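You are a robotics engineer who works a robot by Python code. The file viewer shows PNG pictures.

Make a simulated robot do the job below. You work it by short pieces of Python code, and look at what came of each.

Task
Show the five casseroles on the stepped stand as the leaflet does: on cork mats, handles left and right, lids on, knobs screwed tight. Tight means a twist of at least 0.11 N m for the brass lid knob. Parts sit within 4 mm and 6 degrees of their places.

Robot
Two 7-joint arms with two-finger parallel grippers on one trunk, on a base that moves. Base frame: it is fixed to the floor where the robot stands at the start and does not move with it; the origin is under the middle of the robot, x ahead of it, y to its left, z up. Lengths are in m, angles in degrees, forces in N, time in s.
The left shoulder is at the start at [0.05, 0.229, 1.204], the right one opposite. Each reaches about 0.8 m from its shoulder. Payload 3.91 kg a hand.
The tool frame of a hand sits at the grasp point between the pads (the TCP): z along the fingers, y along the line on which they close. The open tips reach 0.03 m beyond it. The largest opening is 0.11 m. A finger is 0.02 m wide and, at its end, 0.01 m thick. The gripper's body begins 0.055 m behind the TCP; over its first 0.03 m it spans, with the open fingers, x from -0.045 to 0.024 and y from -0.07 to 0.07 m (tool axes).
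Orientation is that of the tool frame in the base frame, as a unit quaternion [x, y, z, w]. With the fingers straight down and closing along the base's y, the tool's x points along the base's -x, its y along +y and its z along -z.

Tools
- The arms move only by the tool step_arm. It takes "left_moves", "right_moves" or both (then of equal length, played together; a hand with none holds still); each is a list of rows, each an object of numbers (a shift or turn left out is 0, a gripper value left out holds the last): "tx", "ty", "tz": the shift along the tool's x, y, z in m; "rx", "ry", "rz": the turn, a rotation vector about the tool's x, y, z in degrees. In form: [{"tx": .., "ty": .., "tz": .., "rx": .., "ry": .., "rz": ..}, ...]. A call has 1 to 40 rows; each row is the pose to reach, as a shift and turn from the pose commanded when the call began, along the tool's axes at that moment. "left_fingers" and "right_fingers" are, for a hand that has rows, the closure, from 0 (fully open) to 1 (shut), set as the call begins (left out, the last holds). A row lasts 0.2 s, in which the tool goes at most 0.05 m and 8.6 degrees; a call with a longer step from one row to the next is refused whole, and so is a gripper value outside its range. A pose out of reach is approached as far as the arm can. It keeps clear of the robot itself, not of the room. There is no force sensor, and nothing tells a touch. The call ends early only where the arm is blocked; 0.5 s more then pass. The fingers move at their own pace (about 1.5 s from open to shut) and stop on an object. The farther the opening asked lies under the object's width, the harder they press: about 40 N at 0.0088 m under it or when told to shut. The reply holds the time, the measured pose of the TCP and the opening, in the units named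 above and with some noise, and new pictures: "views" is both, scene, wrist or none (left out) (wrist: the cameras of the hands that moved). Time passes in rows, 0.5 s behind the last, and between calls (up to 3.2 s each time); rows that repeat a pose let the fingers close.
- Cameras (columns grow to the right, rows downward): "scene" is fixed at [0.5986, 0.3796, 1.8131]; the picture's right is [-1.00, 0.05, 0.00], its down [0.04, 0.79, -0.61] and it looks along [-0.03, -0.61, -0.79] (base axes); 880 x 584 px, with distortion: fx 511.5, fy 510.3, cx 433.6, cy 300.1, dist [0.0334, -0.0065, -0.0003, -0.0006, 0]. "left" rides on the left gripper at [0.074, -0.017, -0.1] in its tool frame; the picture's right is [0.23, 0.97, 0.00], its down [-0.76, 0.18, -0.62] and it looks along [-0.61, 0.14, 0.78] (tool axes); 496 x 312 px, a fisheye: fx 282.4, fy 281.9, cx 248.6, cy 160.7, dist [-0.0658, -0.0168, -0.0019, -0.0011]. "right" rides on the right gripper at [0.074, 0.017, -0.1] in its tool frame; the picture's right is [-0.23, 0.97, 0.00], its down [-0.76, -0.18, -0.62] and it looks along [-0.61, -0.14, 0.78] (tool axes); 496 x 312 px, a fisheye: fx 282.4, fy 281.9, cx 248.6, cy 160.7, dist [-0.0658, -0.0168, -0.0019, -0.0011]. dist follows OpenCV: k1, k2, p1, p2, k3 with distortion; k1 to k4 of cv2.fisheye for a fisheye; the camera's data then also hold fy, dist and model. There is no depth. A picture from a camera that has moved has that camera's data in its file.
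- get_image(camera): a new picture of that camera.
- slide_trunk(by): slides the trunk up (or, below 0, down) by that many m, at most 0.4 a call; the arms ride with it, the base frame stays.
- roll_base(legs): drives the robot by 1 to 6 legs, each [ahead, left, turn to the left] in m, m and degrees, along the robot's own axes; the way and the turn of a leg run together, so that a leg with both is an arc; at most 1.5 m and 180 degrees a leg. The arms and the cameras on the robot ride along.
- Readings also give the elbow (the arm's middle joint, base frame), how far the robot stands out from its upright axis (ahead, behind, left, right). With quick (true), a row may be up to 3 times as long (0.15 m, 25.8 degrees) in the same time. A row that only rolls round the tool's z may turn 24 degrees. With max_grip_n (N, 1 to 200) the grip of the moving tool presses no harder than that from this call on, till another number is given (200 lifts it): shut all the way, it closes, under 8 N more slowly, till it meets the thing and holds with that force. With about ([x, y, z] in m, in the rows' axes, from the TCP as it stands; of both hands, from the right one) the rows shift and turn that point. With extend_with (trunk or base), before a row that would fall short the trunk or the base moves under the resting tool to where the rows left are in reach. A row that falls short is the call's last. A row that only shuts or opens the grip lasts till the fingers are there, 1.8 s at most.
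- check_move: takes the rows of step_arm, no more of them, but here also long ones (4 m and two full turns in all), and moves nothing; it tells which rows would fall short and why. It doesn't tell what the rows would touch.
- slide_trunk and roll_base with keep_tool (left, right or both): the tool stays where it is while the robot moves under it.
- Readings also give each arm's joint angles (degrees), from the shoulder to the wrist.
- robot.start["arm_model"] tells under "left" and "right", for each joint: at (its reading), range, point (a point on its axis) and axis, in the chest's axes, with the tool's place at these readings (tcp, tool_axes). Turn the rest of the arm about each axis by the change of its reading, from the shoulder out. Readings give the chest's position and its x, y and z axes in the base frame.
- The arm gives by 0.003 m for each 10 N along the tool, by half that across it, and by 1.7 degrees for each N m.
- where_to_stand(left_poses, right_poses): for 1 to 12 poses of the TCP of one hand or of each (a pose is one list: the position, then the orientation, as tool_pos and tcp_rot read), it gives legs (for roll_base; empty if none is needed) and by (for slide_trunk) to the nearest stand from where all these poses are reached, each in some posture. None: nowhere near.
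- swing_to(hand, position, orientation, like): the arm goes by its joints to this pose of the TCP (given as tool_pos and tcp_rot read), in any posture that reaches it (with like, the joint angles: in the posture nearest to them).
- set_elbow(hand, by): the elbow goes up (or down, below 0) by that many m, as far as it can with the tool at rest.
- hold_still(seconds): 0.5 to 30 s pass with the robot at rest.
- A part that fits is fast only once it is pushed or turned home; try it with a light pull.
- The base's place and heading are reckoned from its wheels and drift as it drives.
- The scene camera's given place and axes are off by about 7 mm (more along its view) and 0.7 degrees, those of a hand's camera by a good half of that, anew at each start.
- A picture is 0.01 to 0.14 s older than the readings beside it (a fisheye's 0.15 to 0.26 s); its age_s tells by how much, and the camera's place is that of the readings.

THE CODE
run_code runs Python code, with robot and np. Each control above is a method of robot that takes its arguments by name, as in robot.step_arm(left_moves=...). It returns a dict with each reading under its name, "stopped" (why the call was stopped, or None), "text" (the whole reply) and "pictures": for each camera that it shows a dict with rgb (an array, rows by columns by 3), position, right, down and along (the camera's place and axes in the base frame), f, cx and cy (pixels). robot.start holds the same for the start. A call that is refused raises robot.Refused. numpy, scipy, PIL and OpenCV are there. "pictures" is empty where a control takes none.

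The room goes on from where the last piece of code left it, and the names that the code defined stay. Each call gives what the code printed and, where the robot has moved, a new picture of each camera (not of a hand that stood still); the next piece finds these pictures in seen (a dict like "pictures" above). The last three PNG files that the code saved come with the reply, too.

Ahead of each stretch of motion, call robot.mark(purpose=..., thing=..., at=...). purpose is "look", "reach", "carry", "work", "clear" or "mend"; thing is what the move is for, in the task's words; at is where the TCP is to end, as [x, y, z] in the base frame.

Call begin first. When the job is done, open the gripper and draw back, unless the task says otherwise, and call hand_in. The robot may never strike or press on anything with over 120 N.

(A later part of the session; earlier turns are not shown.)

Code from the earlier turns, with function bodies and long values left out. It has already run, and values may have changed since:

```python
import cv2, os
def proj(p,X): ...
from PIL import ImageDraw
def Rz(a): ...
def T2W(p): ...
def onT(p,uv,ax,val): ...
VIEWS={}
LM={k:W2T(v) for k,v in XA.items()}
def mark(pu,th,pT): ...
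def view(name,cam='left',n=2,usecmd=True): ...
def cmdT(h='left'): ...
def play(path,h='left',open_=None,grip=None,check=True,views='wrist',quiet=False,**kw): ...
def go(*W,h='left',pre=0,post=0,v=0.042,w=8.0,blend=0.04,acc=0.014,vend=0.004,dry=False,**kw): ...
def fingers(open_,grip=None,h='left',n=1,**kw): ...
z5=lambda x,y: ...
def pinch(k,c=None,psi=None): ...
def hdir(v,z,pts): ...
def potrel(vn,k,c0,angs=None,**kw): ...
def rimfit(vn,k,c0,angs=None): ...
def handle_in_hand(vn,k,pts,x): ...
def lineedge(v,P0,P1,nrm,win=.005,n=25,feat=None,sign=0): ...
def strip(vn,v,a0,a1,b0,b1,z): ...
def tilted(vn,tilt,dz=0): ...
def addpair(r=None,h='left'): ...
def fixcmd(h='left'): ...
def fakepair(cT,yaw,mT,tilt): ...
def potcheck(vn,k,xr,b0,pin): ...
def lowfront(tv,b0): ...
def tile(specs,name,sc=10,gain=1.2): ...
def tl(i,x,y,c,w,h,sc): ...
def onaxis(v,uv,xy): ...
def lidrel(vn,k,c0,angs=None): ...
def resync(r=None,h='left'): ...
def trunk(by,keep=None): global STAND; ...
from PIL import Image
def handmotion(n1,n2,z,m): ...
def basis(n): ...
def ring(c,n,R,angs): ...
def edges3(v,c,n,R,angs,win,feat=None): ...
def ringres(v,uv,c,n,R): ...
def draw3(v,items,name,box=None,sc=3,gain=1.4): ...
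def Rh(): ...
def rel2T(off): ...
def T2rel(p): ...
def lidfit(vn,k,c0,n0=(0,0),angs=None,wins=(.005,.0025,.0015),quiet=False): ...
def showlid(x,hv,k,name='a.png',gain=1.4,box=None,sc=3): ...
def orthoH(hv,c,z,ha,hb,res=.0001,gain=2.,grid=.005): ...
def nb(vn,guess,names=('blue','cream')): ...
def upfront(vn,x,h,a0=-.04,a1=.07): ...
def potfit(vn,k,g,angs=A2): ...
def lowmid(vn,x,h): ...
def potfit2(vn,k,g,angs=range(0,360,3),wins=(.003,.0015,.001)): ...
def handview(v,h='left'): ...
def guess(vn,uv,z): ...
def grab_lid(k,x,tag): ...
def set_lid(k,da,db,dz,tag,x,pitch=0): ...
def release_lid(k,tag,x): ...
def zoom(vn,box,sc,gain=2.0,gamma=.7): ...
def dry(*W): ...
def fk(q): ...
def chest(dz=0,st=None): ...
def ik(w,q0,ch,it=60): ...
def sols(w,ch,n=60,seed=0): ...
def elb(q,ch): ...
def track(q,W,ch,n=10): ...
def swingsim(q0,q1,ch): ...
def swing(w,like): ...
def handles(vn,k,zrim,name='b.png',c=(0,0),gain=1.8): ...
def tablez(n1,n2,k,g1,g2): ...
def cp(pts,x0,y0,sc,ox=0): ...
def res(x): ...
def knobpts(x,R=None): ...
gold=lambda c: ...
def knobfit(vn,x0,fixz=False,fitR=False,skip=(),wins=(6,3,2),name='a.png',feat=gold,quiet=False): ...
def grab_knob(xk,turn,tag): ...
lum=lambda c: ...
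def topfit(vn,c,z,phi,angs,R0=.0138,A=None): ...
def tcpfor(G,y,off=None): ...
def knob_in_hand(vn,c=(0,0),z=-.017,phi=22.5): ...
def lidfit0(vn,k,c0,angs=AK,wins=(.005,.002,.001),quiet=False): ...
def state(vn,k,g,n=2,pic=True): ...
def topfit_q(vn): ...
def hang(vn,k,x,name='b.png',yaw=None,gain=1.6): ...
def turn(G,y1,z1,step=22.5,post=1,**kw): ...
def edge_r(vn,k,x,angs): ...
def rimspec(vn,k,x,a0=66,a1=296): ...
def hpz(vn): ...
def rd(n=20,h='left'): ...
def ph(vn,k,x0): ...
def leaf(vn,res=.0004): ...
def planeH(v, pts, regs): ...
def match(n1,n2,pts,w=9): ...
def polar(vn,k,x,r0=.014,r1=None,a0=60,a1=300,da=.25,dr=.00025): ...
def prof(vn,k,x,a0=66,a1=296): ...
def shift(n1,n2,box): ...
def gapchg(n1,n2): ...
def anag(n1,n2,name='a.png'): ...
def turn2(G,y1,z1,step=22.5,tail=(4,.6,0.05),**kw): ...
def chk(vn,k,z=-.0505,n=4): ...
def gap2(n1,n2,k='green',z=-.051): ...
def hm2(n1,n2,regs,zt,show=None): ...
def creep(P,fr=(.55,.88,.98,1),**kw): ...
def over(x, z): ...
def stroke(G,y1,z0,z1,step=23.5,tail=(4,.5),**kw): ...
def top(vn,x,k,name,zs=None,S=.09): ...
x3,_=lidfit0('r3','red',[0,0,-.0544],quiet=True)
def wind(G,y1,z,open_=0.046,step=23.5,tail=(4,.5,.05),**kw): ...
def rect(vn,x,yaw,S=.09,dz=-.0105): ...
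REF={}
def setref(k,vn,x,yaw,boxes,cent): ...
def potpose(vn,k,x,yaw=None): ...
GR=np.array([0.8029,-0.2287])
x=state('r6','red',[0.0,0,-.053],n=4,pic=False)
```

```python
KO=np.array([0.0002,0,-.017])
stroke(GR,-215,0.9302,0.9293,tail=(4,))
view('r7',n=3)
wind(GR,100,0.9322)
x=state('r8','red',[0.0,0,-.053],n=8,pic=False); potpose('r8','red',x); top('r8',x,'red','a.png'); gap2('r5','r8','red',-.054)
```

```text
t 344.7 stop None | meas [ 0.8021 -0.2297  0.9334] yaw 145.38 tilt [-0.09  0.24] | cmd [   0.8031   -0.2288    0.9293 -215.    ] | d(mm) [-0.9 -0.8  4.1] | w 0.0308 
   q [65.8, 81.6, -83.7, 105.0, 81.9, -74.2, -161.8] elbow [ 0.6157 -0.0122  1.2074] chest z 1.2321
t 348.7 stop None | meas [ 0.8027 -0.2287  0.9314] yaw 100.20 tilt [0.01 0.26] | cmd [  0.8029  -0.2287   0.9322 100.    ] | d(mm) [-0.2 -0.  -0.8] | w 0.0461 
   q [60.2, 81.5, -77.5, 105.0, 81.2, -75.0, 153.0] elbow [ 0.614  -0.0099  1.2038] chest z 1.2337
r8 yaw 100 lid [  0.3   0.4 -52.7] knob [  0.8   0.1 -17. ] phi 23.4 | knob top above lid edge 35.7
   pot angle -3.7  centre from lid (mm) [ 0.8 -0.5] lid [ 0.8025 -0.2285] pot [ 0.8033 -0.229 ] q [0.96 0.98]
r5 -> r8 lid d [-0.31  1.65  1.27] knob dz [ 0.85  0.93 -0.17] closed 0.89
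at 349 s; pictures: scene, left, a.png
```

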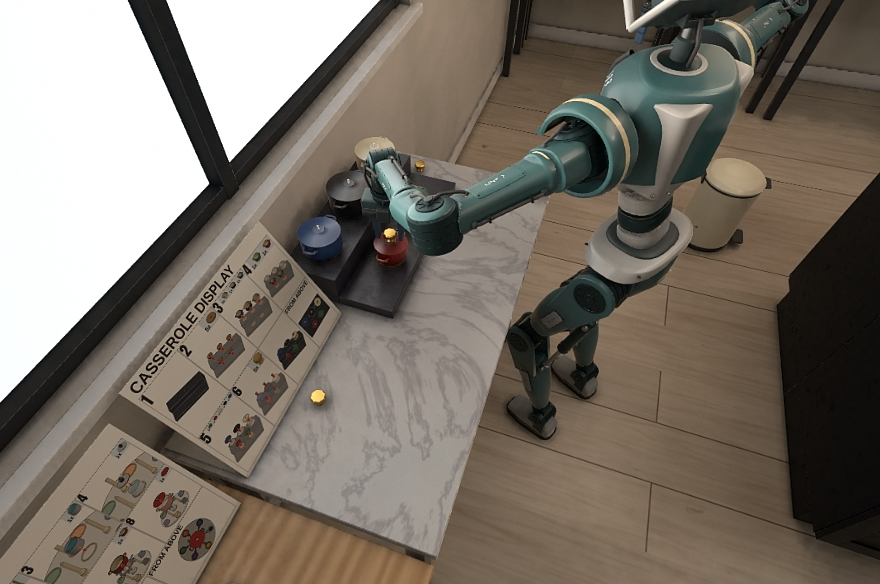

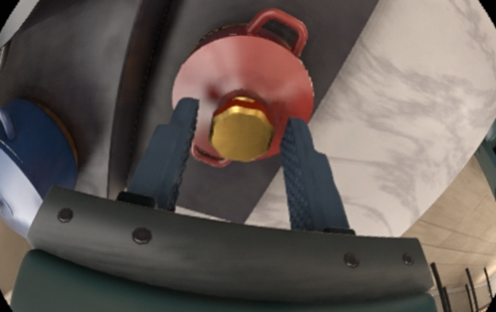

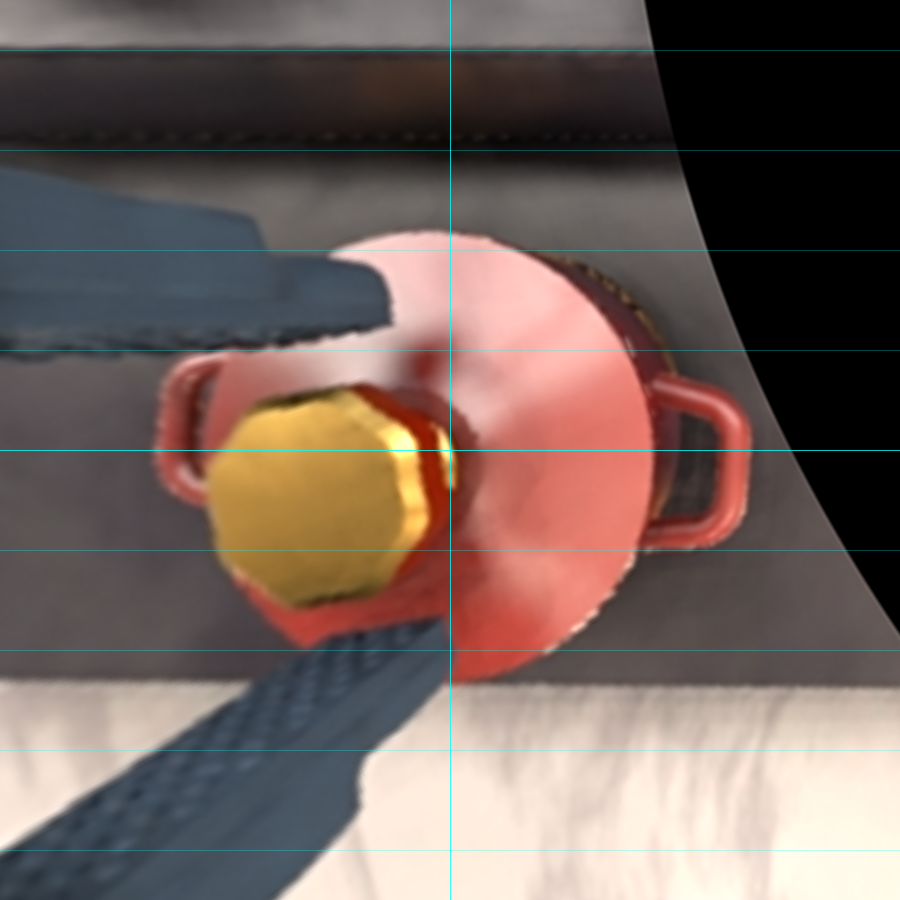

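```python
GR=np.array([0.8031,-0.2285])
fingers(0.0,200)
stroke(GR,-215,0.9293,0.9284,tail=(4,))
wind(GR,100,0.9313)
x=state('r9','red',[0.0,0,-.052],n=8,pic=False); a,pc=potpose('r9','red',x); gap2('r8','r9','red',-.053)
if a>-4.8:
    fingers(0.0,200)
    stroke(GR,-215,0.9284,0.9275,tail=(4,))
    wind(GR,100,0.9304)
    x=state('r10','red',[0.0,0,-.051],n=8,pic=False); a,pc=potpose('r10','red',x); gap2('r9','r10','red',-.052); top('r10',x,'red','a.png')
```

```text
t 349.5 stop None | meas [ 0.8027 -0.2287  0.9314] yaw 100.20 tilt [0.01 0.26] | cmd [  0.8029  -0.2287   0.9322 100.    ] | d(mm) [-0.2 -0.  -0.8] | w 0.0307 
   q [60.2, 81.5, -77.5, 105.0, 81.2, -75.0, 153.0] elbow [ 0.614  -0.0099  1.2038] chest z 1.2337
t 353.0 stop None | meas [ 0.802  -0.2292  0.9311] yaw 145.22 tilt [0.01 0.11] | cmd [   0.8033   -0.2286    0.9284 -215.    ] | d(mm) [-1.2 -0.5  2.7] | w 0.0307 
   q [68.9, 81.7, -87.2, 104.9, 82.2, -73.4, -161.8] elbow [ 0.6168 -0.0119  1.2101] chest z 1.231
t 356.9 stop None | meas [ 0.8017 -0.2285  0.932 ] yaw 99.95 tilt [-0.1   0.05] | cmd [  0.8031  -0.2285   0.9313 100.    ] | d(mm) [-1.4 -0.   0.7] | w 0.046 
   q [63.5, 81.7, -81.5, 104.8, 81.7, -74.0, 152.6] elbow [ 0.6129 -0.0127  1.2079] chest z 1.2346
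r9 yaw 100 lid [ -0.3  -0.4 -52. ] knob [  0.6  -0.5 -17.1] phi 22.7 | knob top above lid edge 34.9
   pot angle -3.6  centre from lid (mm) [ 0.1 -0.5] lid [ 0.8036 -0.2287] pot [ 0.8037 -0.2292] q [0.97 0.97]
r8 -> r9 lid d [-0.55 -0.8   0.68] knob dz [-0.45 -0.38  0.16] closed 0.78
t 357.7 stop None | meas [ 0.8021 -0.2274  0.9303] yaw 99.95 tilt [-0.1   0.05] | cmd [  0.8031  -0.2285   0.9313 100.    ] | d(mm) [-1.   1.1 -1. ] | w 0.0308 
   q [63.4, 81.6, -81.5, 104.7, 81.6, -73.9, 152.5] elbow [ 0.6155 -0.0101  1.2066] chest z 1.2346
t 361.2 stop None | meas [ 0.8028 -0.2269  0.9303] yaw 144.86 tilt [-0.11  0.01] | cmd [   0.8033   -0.2286    0.9275 -215.    ] | d(mm) [-0.5  1.7  2.8] | w 0.0308 
   q [66.1, 81.8, -84.4, 104.8, 82.0, -73.5, -162.6] elbow [ 0.6141 -0.0112  1.2079] chest z 1.2308
t 365.0 stop None | meas [ 0.8038 -0.2267  0.9319] yaw 99.95 tilt [-0.21 -0.15] | cmd [  0.8031  -0.2285   0.9304 100.    ] | d(mm) [0.7 1.8 1.5] | w 0.0457 
   q [65.4, 81.7, -83.4, 104.7, 82.1, -73.8, 152.5] elbow [ 0.6141 -0.0112  1.2079] chest z 1.2313
r10 yaw 100 lid [  0.4  -1.5 -51. ] knob [  1.2  -1.6 -17.1] phi 21.8 | knob top above lid edge 33.8
   pot angle -4.8  centre from lid (mm) [-0.7 -0.3] lid [ 0.8045 -0.2279] pot [ 0.8038 -0.2282] q [0.94 0.97]
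r9 -> r10 lid d [ 0.67 -1.07  1.08] knob dz [-0.53 -0.6  -0.28] closed 1.51
at 365 s; pictures: scene, a.png
```

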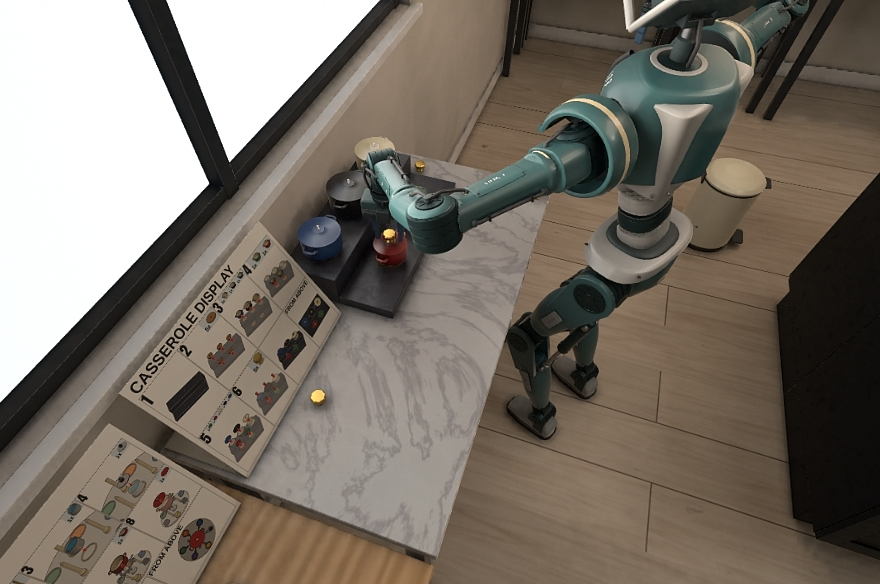

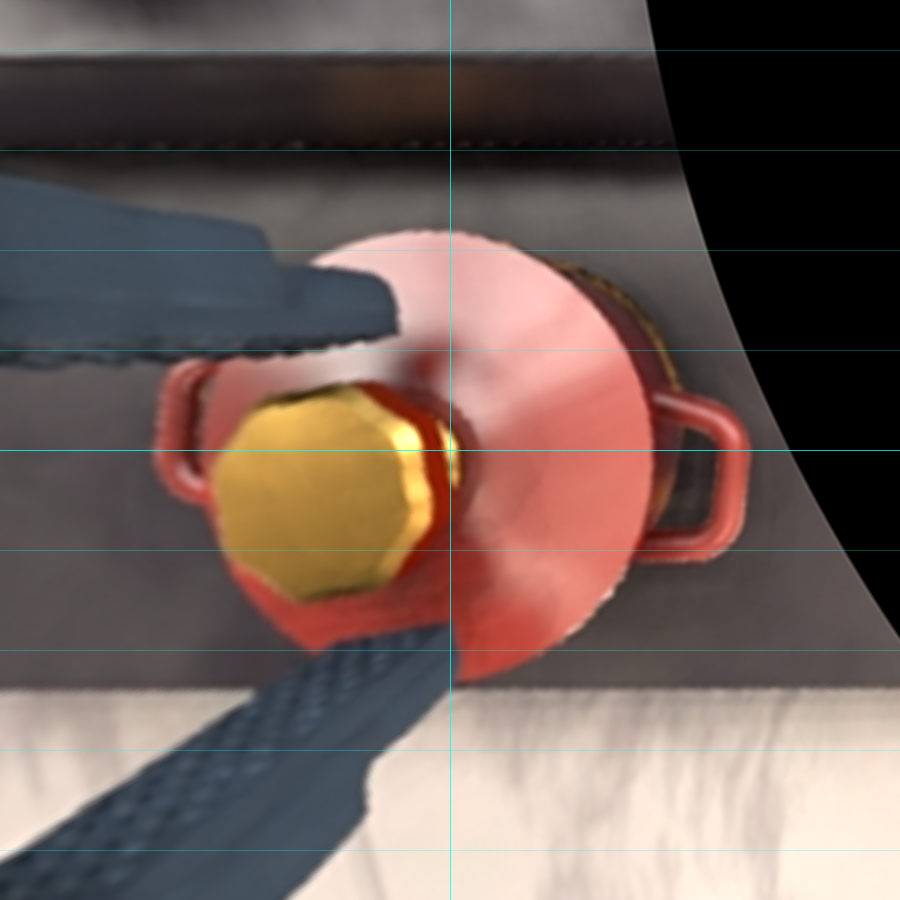

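```python
GR=np.array([0.8036,-0.2280]); KO=np.array([0.0003,0,-.017])
play(np.array([np.r_[tcpfor(GR,100),0.9304,100,0]]*3),open_=0.0,grip=200)
def final(G,y1,z0,zp,extra=12):
    c=cmdT(); D=c[3]-y1; n=int(np.ceil((D-6-10)/23.5)); ang=[6.]+[6+(D-16)*i/n for i in range(1,n+1)]+[D]
    pth=[np.r_[tcpfor(G,c[3]-a),z0,c[3]-a,0] for a in ang]
    for f,a in [(.55,.3),(1,.55),(1,.8),(1,.96),(1,1.)]: pth.append(np.r_[tcpfor(G,y1-a*extra),z0+(zp-z0)*f,y1-a*extra,0])
    return play(np.array(pth))
final(GR,-130,0.9273,0.9238)
x=state('r11','red',[0.0,0,-.0505],n=8,pic=False); rd(1); top('r11',x,'red','a.png')
```

```text
t 366.2 stop None | meas [ 0.8041 -0.2267  0.9313] yaw 99.95 tilt [-0.16 -0.05] | cmd [  0.8037  -0.2283   0.9304 100.    ] | d(mm) [0.5 1.6 0.9] | w 0.0308 
   q [65.4, 81.7, -83.4, 104.6, 82.0, -73.8, 152.5] elbow [ 0.6141 -0.0112  1.2079] chest z 1.2313
t 369.8 stop None | meas [ 0.8039 -0.2281  0.9304] yaw -141.55 tilt [ 0.37 -0.18] | cmd [   0.8038   -0.2278    0.9238 -142.    ] | d(mm) [ 0.  -0.3  6.6] | w 0.0308 
   q [62.4, 81.6, -80.5, 104.5, 81.5, -73.6, -89.0] elbow [ 0.6137 -0.012   1.2049] chest z 1.2322
r11 yaw -142 lid [  0.2   0.1 -51.3] knob [  0.3   0.1 -17.1] phi 22.2 | knob top above lid edge 34.2
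   rd: d(mm,deg) [-0.2  -0.64  6.68  0.7 ] sd [0. 0. 0. 0.]
at 370 s; pictures: scene, left, a.png
```

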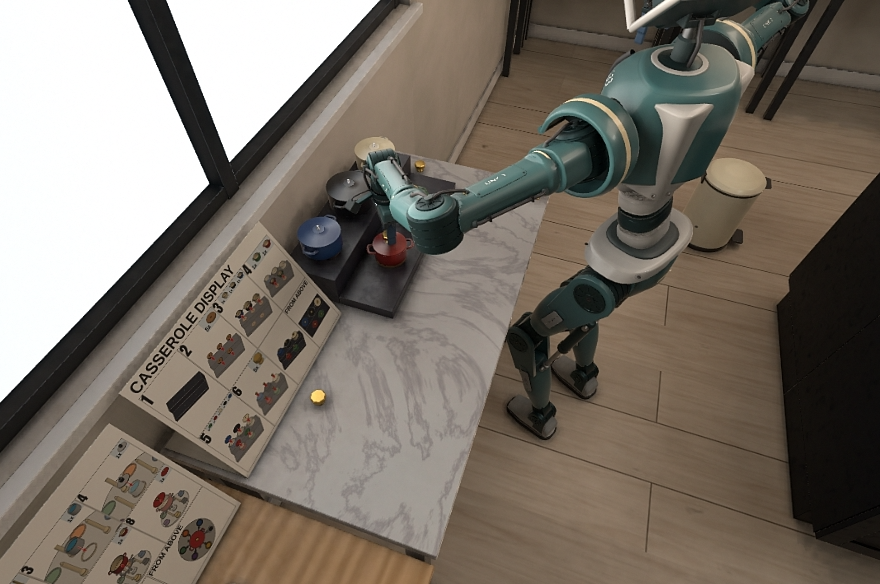

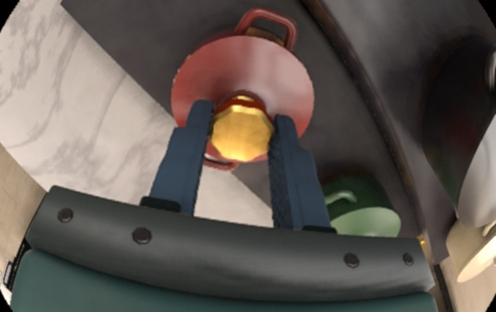

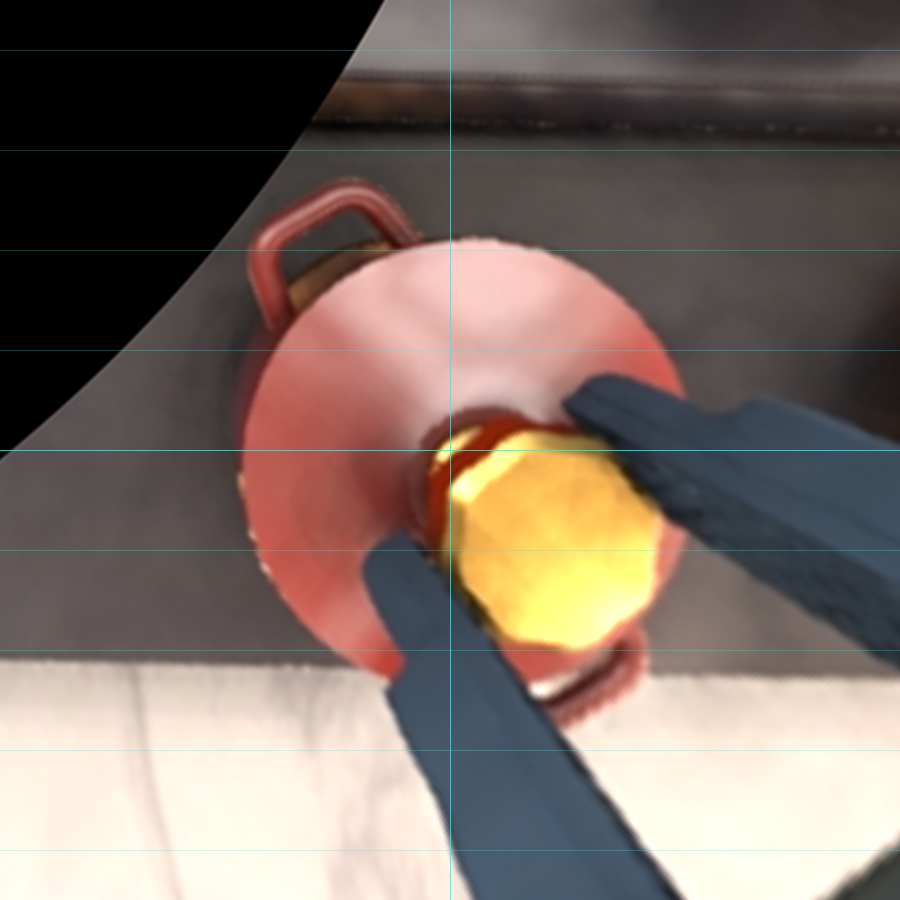

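```python
print(LM['pinLL'],LM['pinLR'])
mark('mend','red casserole',np.r_[GR,0.896])
pth=[np.r_[GR,z,y,0] for z,y in [(0.9275,-142),(0.9305,-142),(0.931,-144),(0.931,-149),(0.931,-155),(0.929,-159),(0.925,-160),(0.9225,-160),(0.922,-160)]]
play(np.array(pth),open_=0.108)
```

```text
[ 0.8068 -0.2295  0.8325] [ 0.8064 -0.4002  0.8324]
t 372.0 stop None | meas [ 0.8013 -0.2278  0.9223] yaw -160.05 tilt [-0.15  0.06] | cmd [   0.8036   -0.228     0.922  -160.    ] | d(mm) [-2.3  0.2  0.3] | w 0.1081 
   q [66.3, 81.3, -86.1, 104.3, 81.5, -72.1, -107.3] elbow [ 0.6175 -0.0136  1.2072] chest z 1.2345
at 372 s; pictures: scene, left
```

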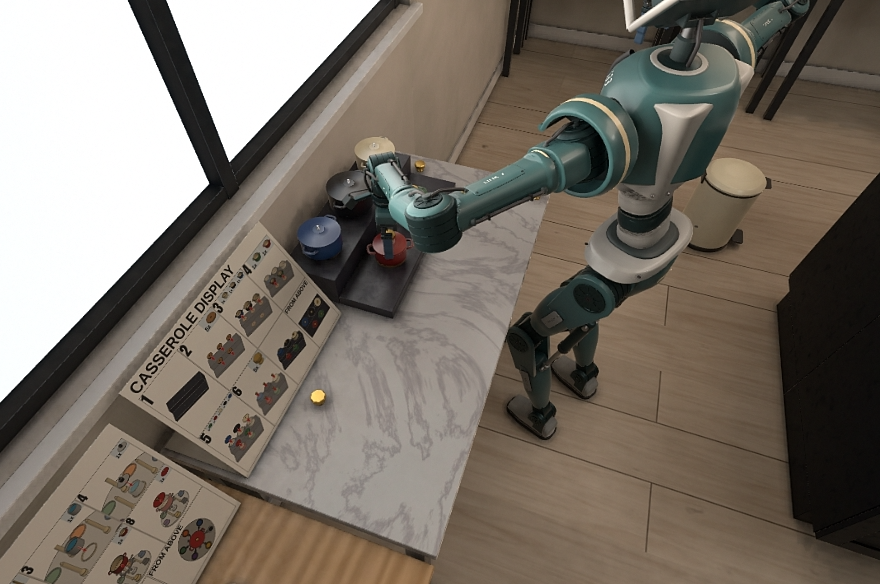

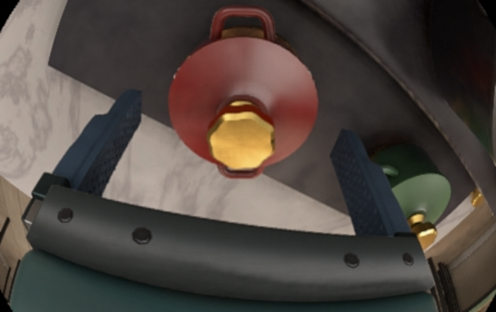

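```python
view('r12',n=8); x,hv=lidfit0('r12','red',[0,0,-.0425],wins=(.005,.002,.001)); showlid(x,hv,'red',gain=1.2); top('r12',x,'red','b.png'); rd(1)
```

```text
r12 red centre [-0.001   0.0003 -0.0433] n 74 med 0.00007
   rd: d(mm,deg) [-2.4  -1.55  1.58 -0.13] sd [0. 0. 0. 0.]
at 372 s; pictures: a.png, b.png
```

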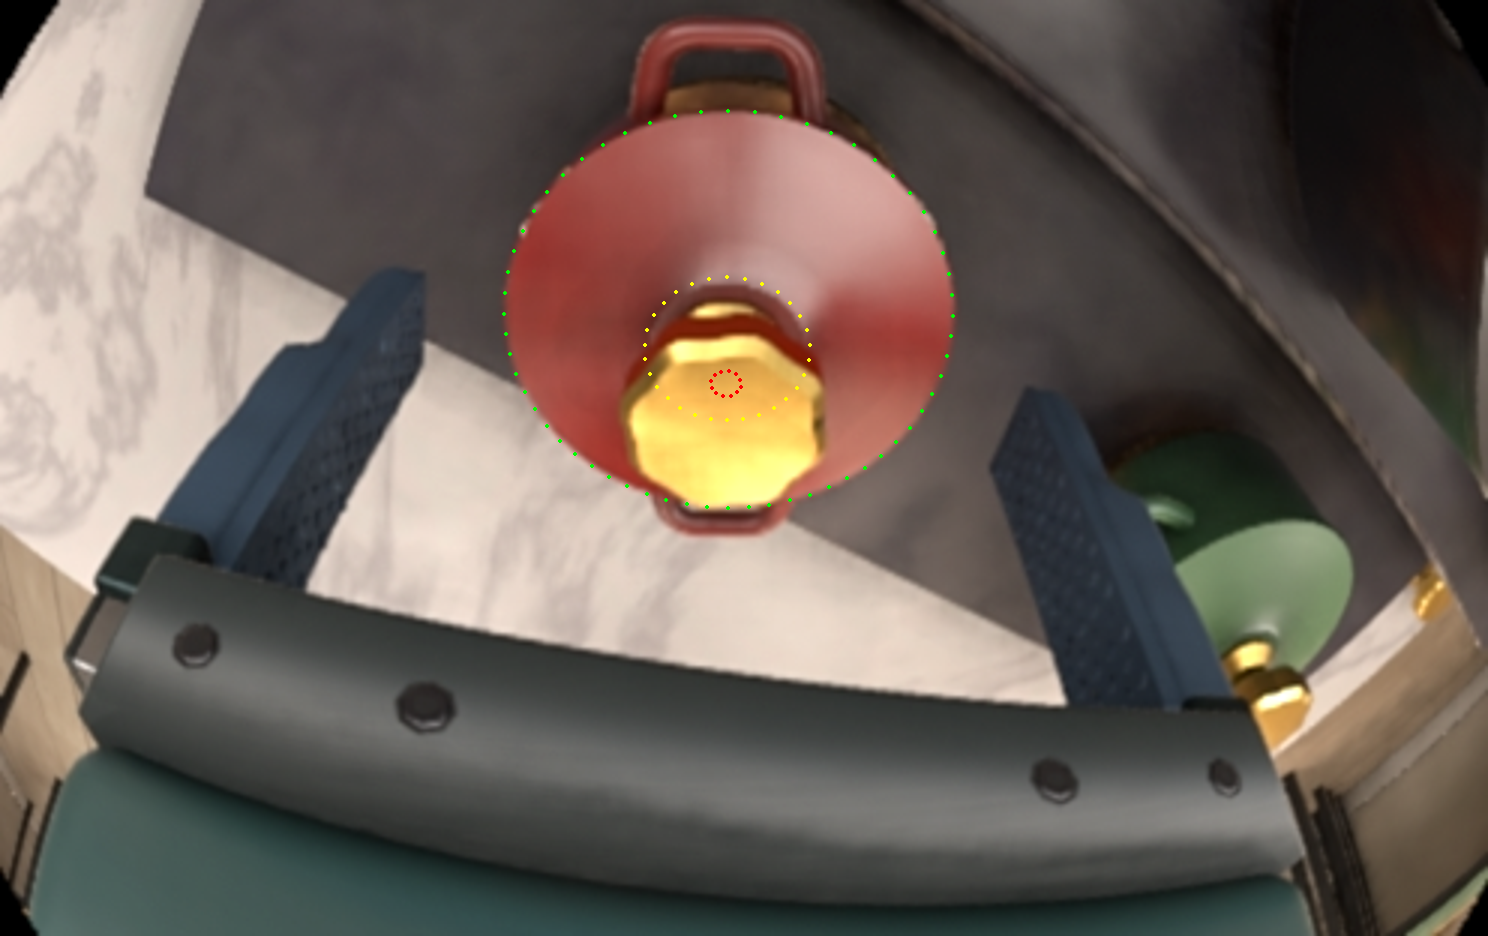

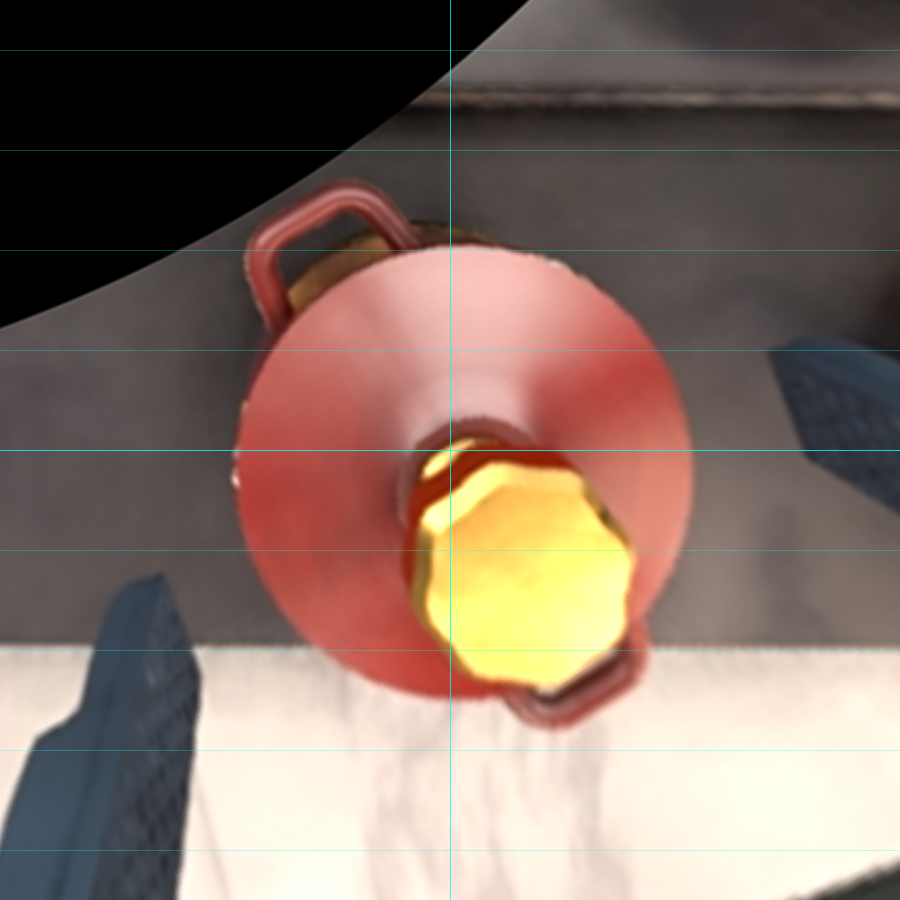

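```python
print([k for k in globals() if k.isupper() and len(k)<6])
def worldpts(vn,yaw,px,z):
    hv=handview(VIEWS[vn]); P=onT(hv,np.array(px,float),2,z); return P@Rz(np.radians(yaw)).T
def rect2(vn,yaw,c,z,name,S=.09,res=.0002,circ_=(),gain=1.6):
    hv=handview(VIEWS[vn]); t=np.arange(S,-S,-res); Aa,Bb=np.meshgrid(t,t,indexing='ij'); Pw=np.stack([Aa.ravel(),Bb.ravel(),0*Aa.ravel()],1)
    P=Pw@Rz(np.radians(-yaw)).T+np.r_[c[:2],z]; uv=proj(hv,T2W(P)).astype(np.float32).reshape(len(t),len(t),2)
    im=Image.fromarray(np.clip(cv2.remap(VIEWS[vn]['f32'].astype(np.float32),uv[...,0],uv[...,1],cv2.INTER_CUBIC)*gain,0,255).astype(np.uint8)); d=ImageDraw.Draw(im,'RGBA'); n=len(t)
    for g in (-.07,0,.07): d.line([(0,n/2+g/res),(n,n/2+g/res)],fill=(0,255,255,140))
    d.line([(n/2,0),(n/2,n)],fill=(0,255,255,140))
    for r in circ_: d.ellipse([n/2-r/res,n/2-r/res,n/2+r/res,n/2+r/res],outline=(255,255,0,160))
    im.save(name)
L=Rz(np.radians(-160))@np.r_[x[:2],0]
for z in (-.0956,-.097): print(z,np.round(worldpts('r12',-160,[[148/3-.33,194/3-.33]],z)[0]-L,4))
print('peg to left end',-0.0665-LM['pinLL'][1])
rect2('r12',-160,x,-.0964,'a.png',S=.18,res=.0004); rect2('r12',-160,x,-.0964+.004,'b.png',circ_=(.040,.042,.044))
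```

```text
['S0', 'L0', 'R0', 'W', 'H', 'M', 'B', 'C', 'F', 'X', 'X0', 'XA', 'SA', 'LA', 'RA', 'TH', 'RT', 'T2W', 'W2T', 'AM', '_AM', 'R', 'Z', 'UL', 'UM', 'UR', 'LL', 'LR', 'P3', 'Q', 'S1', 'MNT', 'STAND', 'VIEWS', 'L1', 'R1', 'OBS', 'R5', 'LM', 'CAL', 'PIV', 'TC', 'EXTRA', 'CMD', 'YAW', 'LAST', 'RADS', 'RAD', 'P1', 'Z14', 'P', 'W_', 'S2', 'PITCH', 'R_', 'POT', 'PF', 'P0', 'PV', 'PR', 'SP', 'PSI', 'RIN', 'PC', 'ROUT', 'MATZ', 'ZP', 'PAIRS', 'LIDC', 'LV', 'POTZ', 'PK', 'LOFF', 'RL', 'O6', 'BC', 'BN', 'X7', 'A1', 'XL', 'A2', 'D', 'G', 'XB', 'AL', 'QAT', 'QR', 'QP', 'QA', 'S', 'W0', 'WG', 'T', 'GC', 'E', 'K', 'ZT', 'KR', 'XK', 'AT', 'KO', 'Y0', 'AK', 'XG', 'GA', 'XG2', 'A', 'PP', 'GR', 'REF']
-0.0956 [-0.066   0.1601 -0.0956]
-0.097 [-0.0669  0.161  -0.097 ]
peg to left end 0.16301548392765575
at 372 s; pictures: a.png, b.png
```

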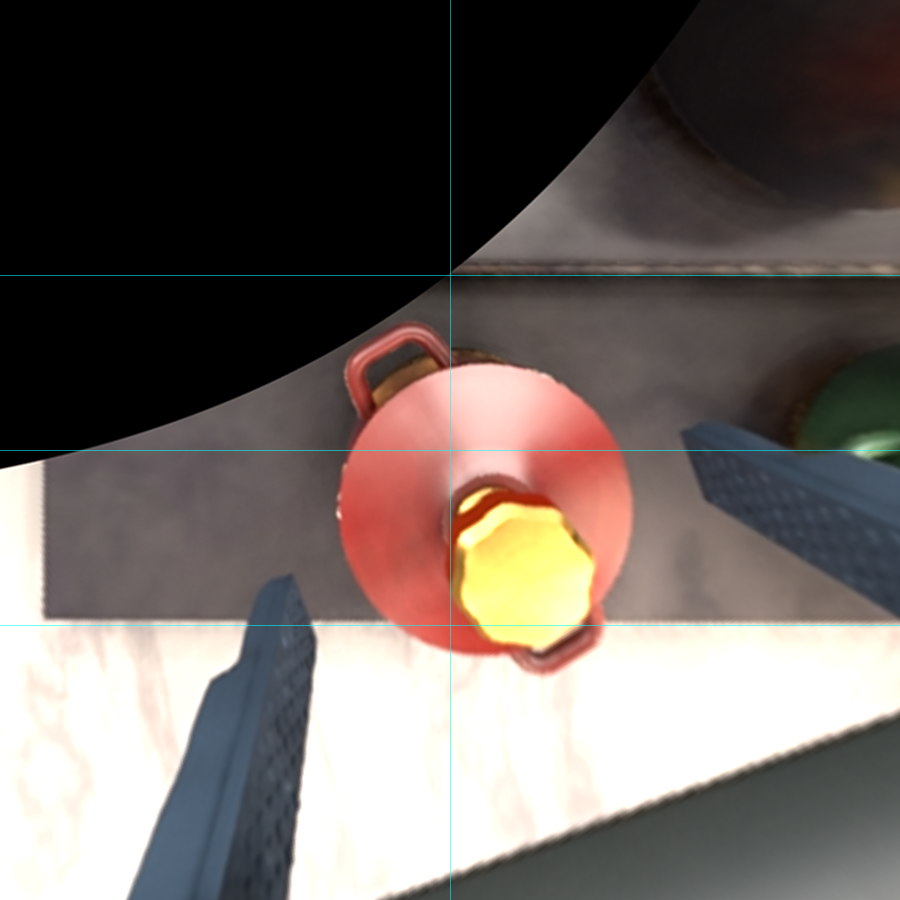

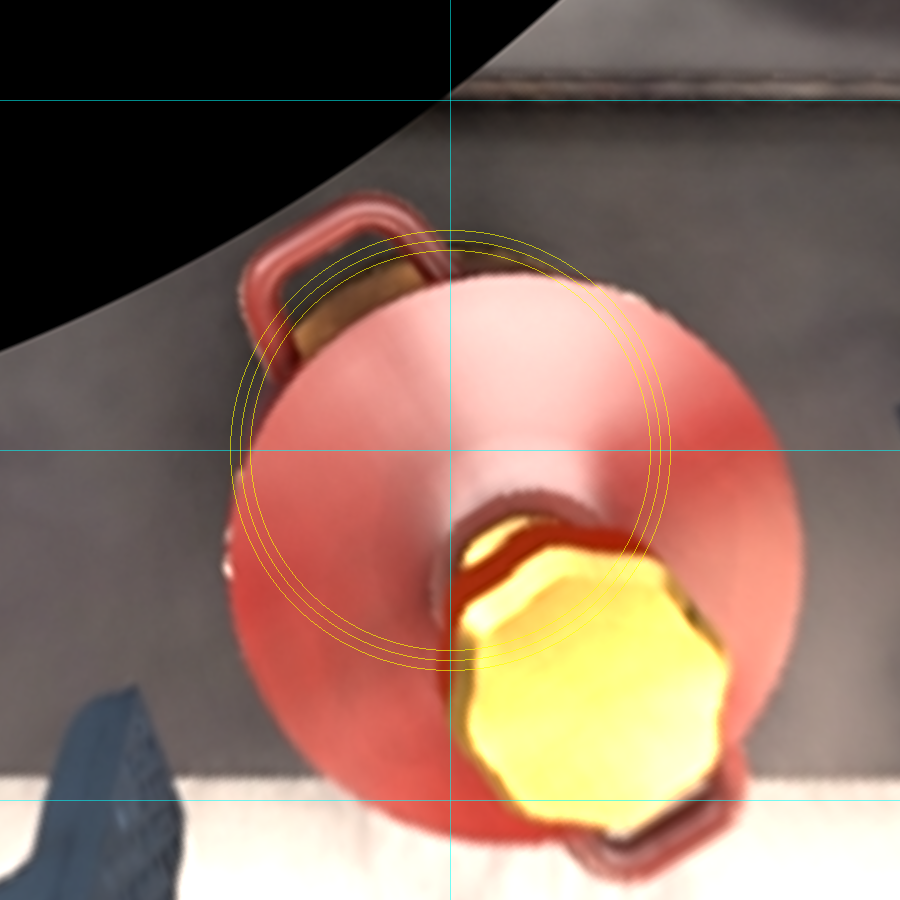

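```python
mark('mend','red casserole',np.r_[GR,0.897])
go(np.r_[GR+[-.0003,-.0002],0.897,-160],v=.012,acc=.008,vend=.003,open_=0.100)
fingers(0.0,30)
view('r13',n=3)
```

```text
t 373.0 stop None | meas [ 0.8033 -0.2269  0.8966] yaw -160.16 tilt [-0.26  0.02] | cmd [   0.8033   -0.2282    0.897  -160.    ] | d(mm) [ 0.   1.3 -0.4] | w 0.1002 
   q [63.8, 79.5, -87.3, 102.0, 80.1, -68.7, -107.2] elbow [ 0.6219 -0.0174  1.2011] chest z 1.2345
t 374.1 stop None | meas [ 0.8032 -0.2265  0.8966] yaw -160.05 tilt [-0.15  0.06] | cmd [   0.8033   -0.2282    0.897  -160.    ] | d(mm) [-0.1  1.7 -0.4] | w 0.0842 
   q [63.8, 79.6, -87.3, 102.1, 80.1, -68.7, -107.2] elbow [ 0.6219 -0.0174  1.2011] chest z 1.2345
at 374 s; pictures: scene, left
```

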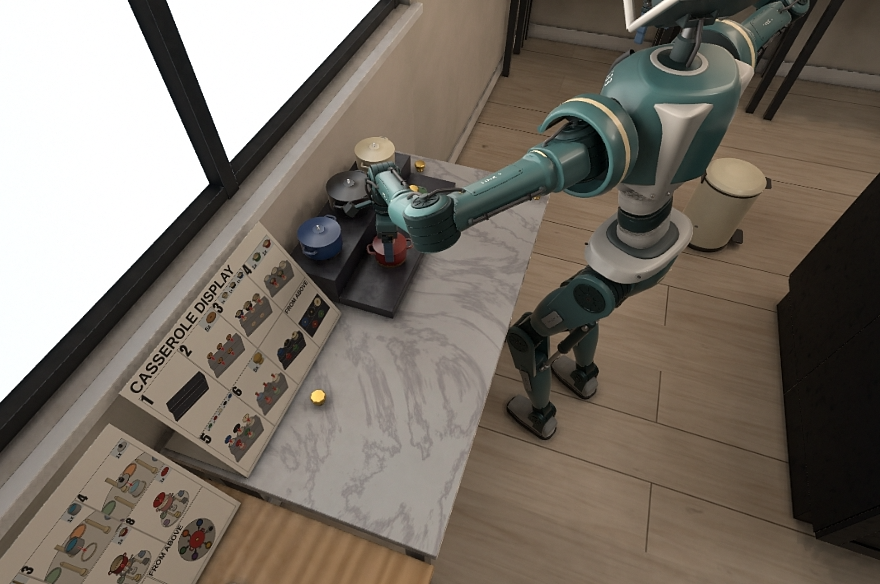

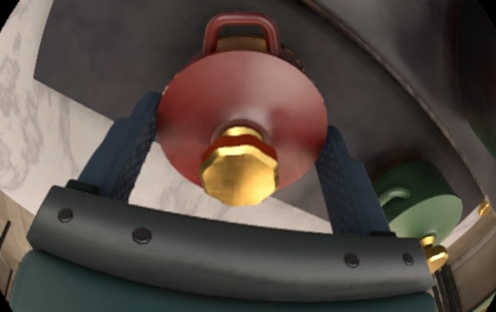

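```python
go(np.r_[GR+[.0004,-.0003],0.8974,-160+57.8],w=8,acc=.016,vend=.001)
view('r14',n=6); x,hv=lidfit0('r14','red',[0,0,-.018],wins=(.005,.002,.001)); top('r14',x,'red','b.png'); rd(1)
```

```text
t 376.3 stop None | meas [ 0.8033 -0.2265  0.8966] yaw -102.06 tilt [-0.09  0.07] | cmd [   0.804    -0.2283    0.8974 -102.2   ] | d(mm) [-0.7  1.8 -0.8] | w 0.0842 
   q [60.8, 79.5, -83.9, 102.0, 79.8, -69.2, -49.4] elbow [ 0.6191 -0.0161  1.2008] chest z 1.2345
r14 red centre [-0.0002  0.0002 -0.0188] n 72 med 0.00007
   rd: d(mm,deg) [-0.29 -0.22  0.56  0.19] sd [0. 0. 0. 0.]
at 376 s; pictures: scene, left, b.png
```

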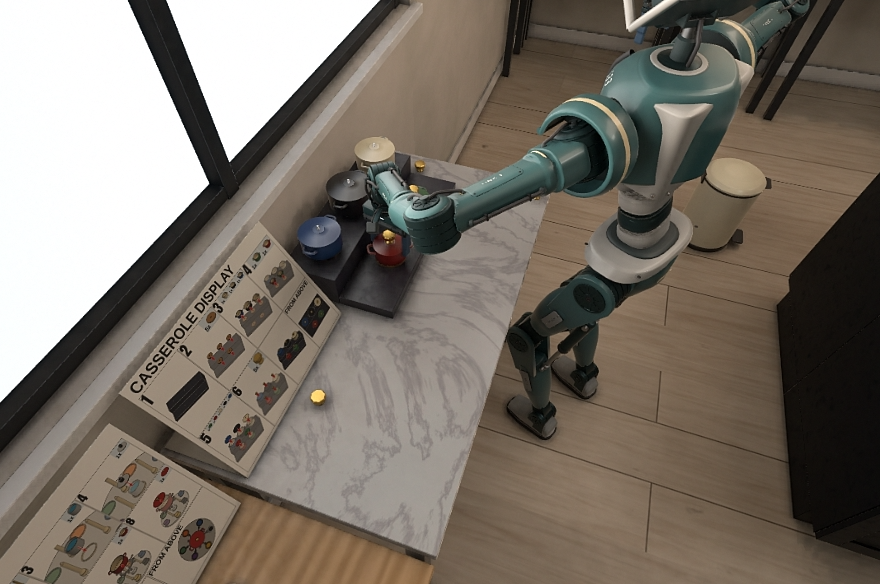

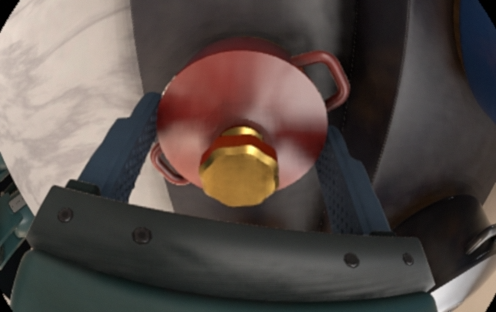

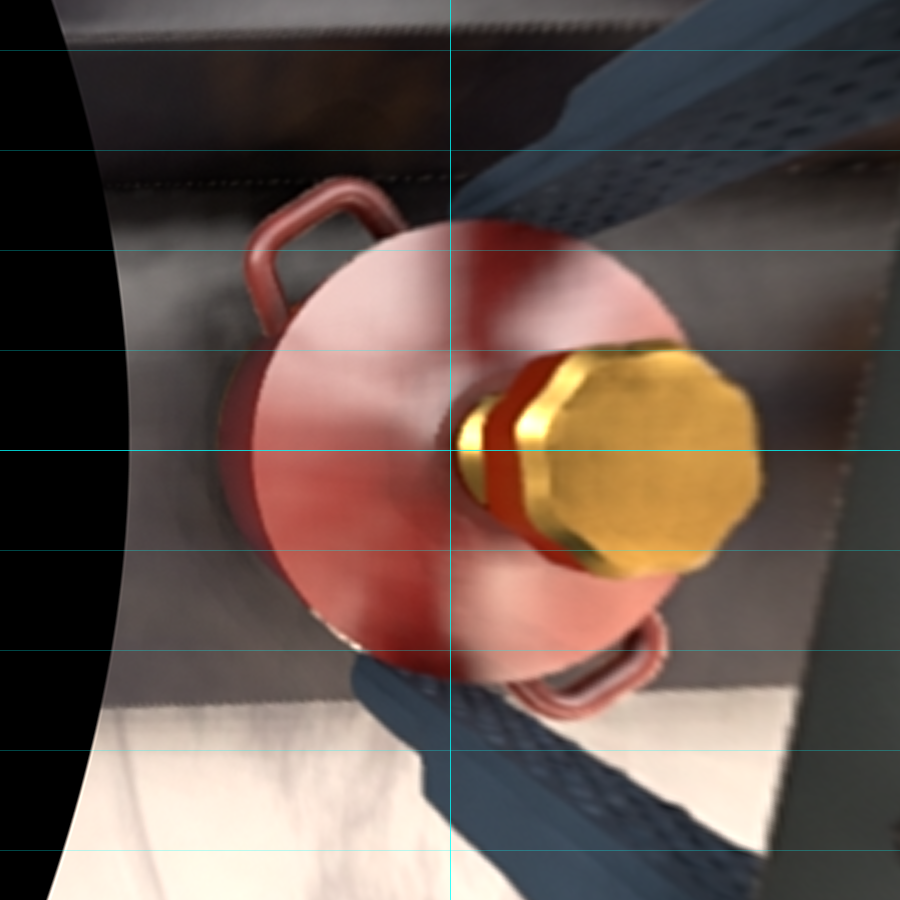

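```python
c=cmdT(); G2=c[:2].copy()
pth=[np.r_[G2,0.8968,y,0] for y in (-98,-92,-86,-79,-72,-65,-58,-52,-47.5,-45.6,-45.1,-45)]
play(np.array(pth))
view('r15',n=6); x,hv=lidfit0('r15','red',[0,0,-.018],wins=(.005,.002,.001)); top('r15',x,'red','b.png'); rd(1)
```

```text
t 378.9 stop None | meas [ 0.8033 -0.2266  0.8966] yaw -45.12 tilt [-0.02 -0.11] | cmd [  0.804   -0.2283   0.8968 -45.    ] | d(mm) [-0.7  1.7 -0.2] | w 0.0842 
   q [61.2, 79.5, -84.5, 101.9, 79.9, -68.9, 7.6] elbow [ 0.6199 -0.0159  1.2002] chest z 1.2337
r15 red centre [-0.0002  0.0001 -0.0187] n 70 med 0.00008
   rd: d(mm,deg) [ 1.19 -0.49  0.36  0.16] sd [0. 0. 0. 0.]
at 379 s; pictures: scene, left, b.png
```

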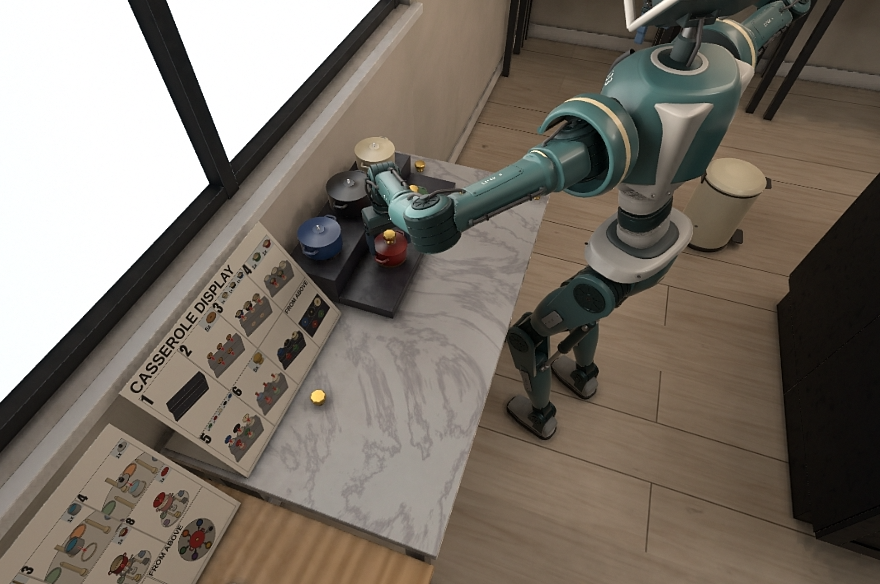

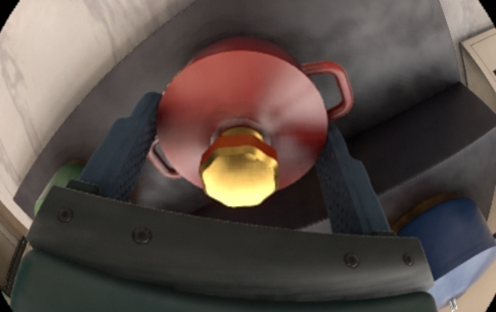

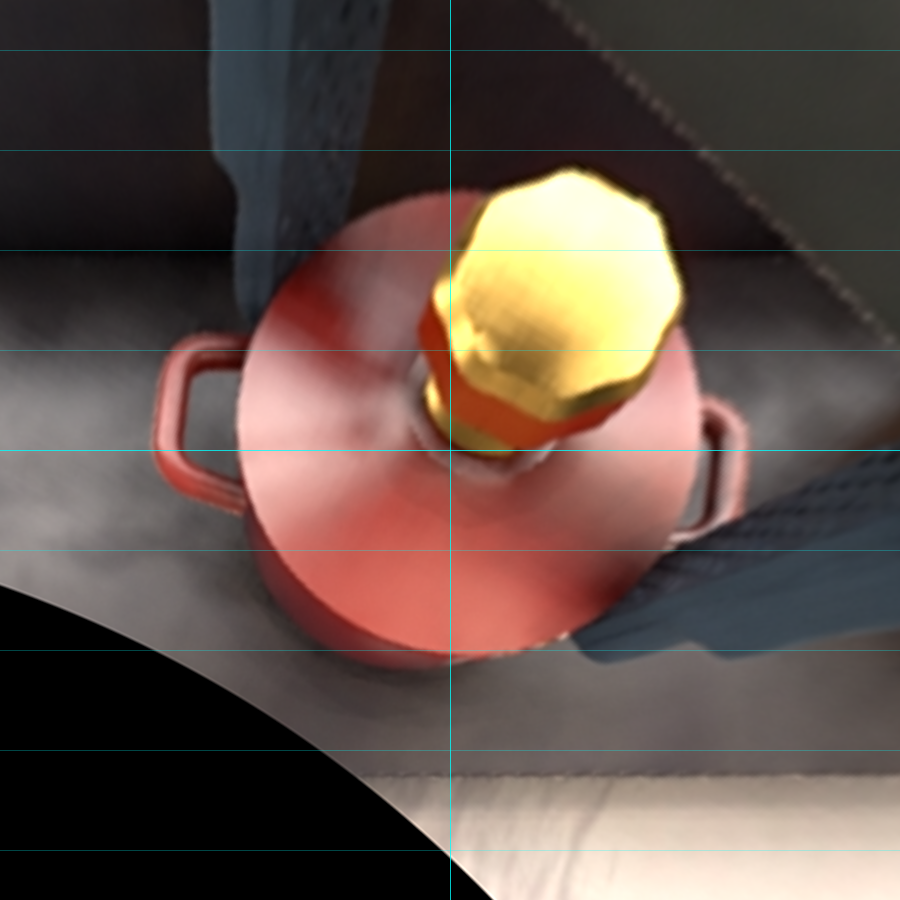

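```python
play(np.array([np.r_[G2,0.8968,y,0] for y in (-42.2,-40.0,-39.35,-39.3)]))
view('r16',n=8); x,hv=lidfit0('r16','red',[0,0,-.018],wins=(.005,.002,.001)); top('r16',x,'red','b.png'); rd(1)
rect2('r16',-39.3,x,x[2]-.0535,'a.png',S=.18,res=.0004)
```

```text
t 379.9 stop None | meas [ 0.8031 -0.2274  0.8966] yaw -39.50 tilt [-0.13 -0.1 ] | cmd [  0.804   -0.2283   0.8968 -39.3   ] | d(mm) [-0.9  0.9 -0.2] | w 0.0842 
   q [60.9, 79.3, -84.1, 101.9, 79.8, -69.1, 13.3] elbow [ 0.6213 -0.0175  1.196 ] chest z 1.2337
r16 red centre [-0.0002  0.0002 -0.0188] n 74 med 0.00008
   rd: d(mm,deg) [ 1.19  0.44  1.19 -0.19] sd [0. 0. 0. 0.]
at 380 s; pictures: scene, left, b.png, a.png
```

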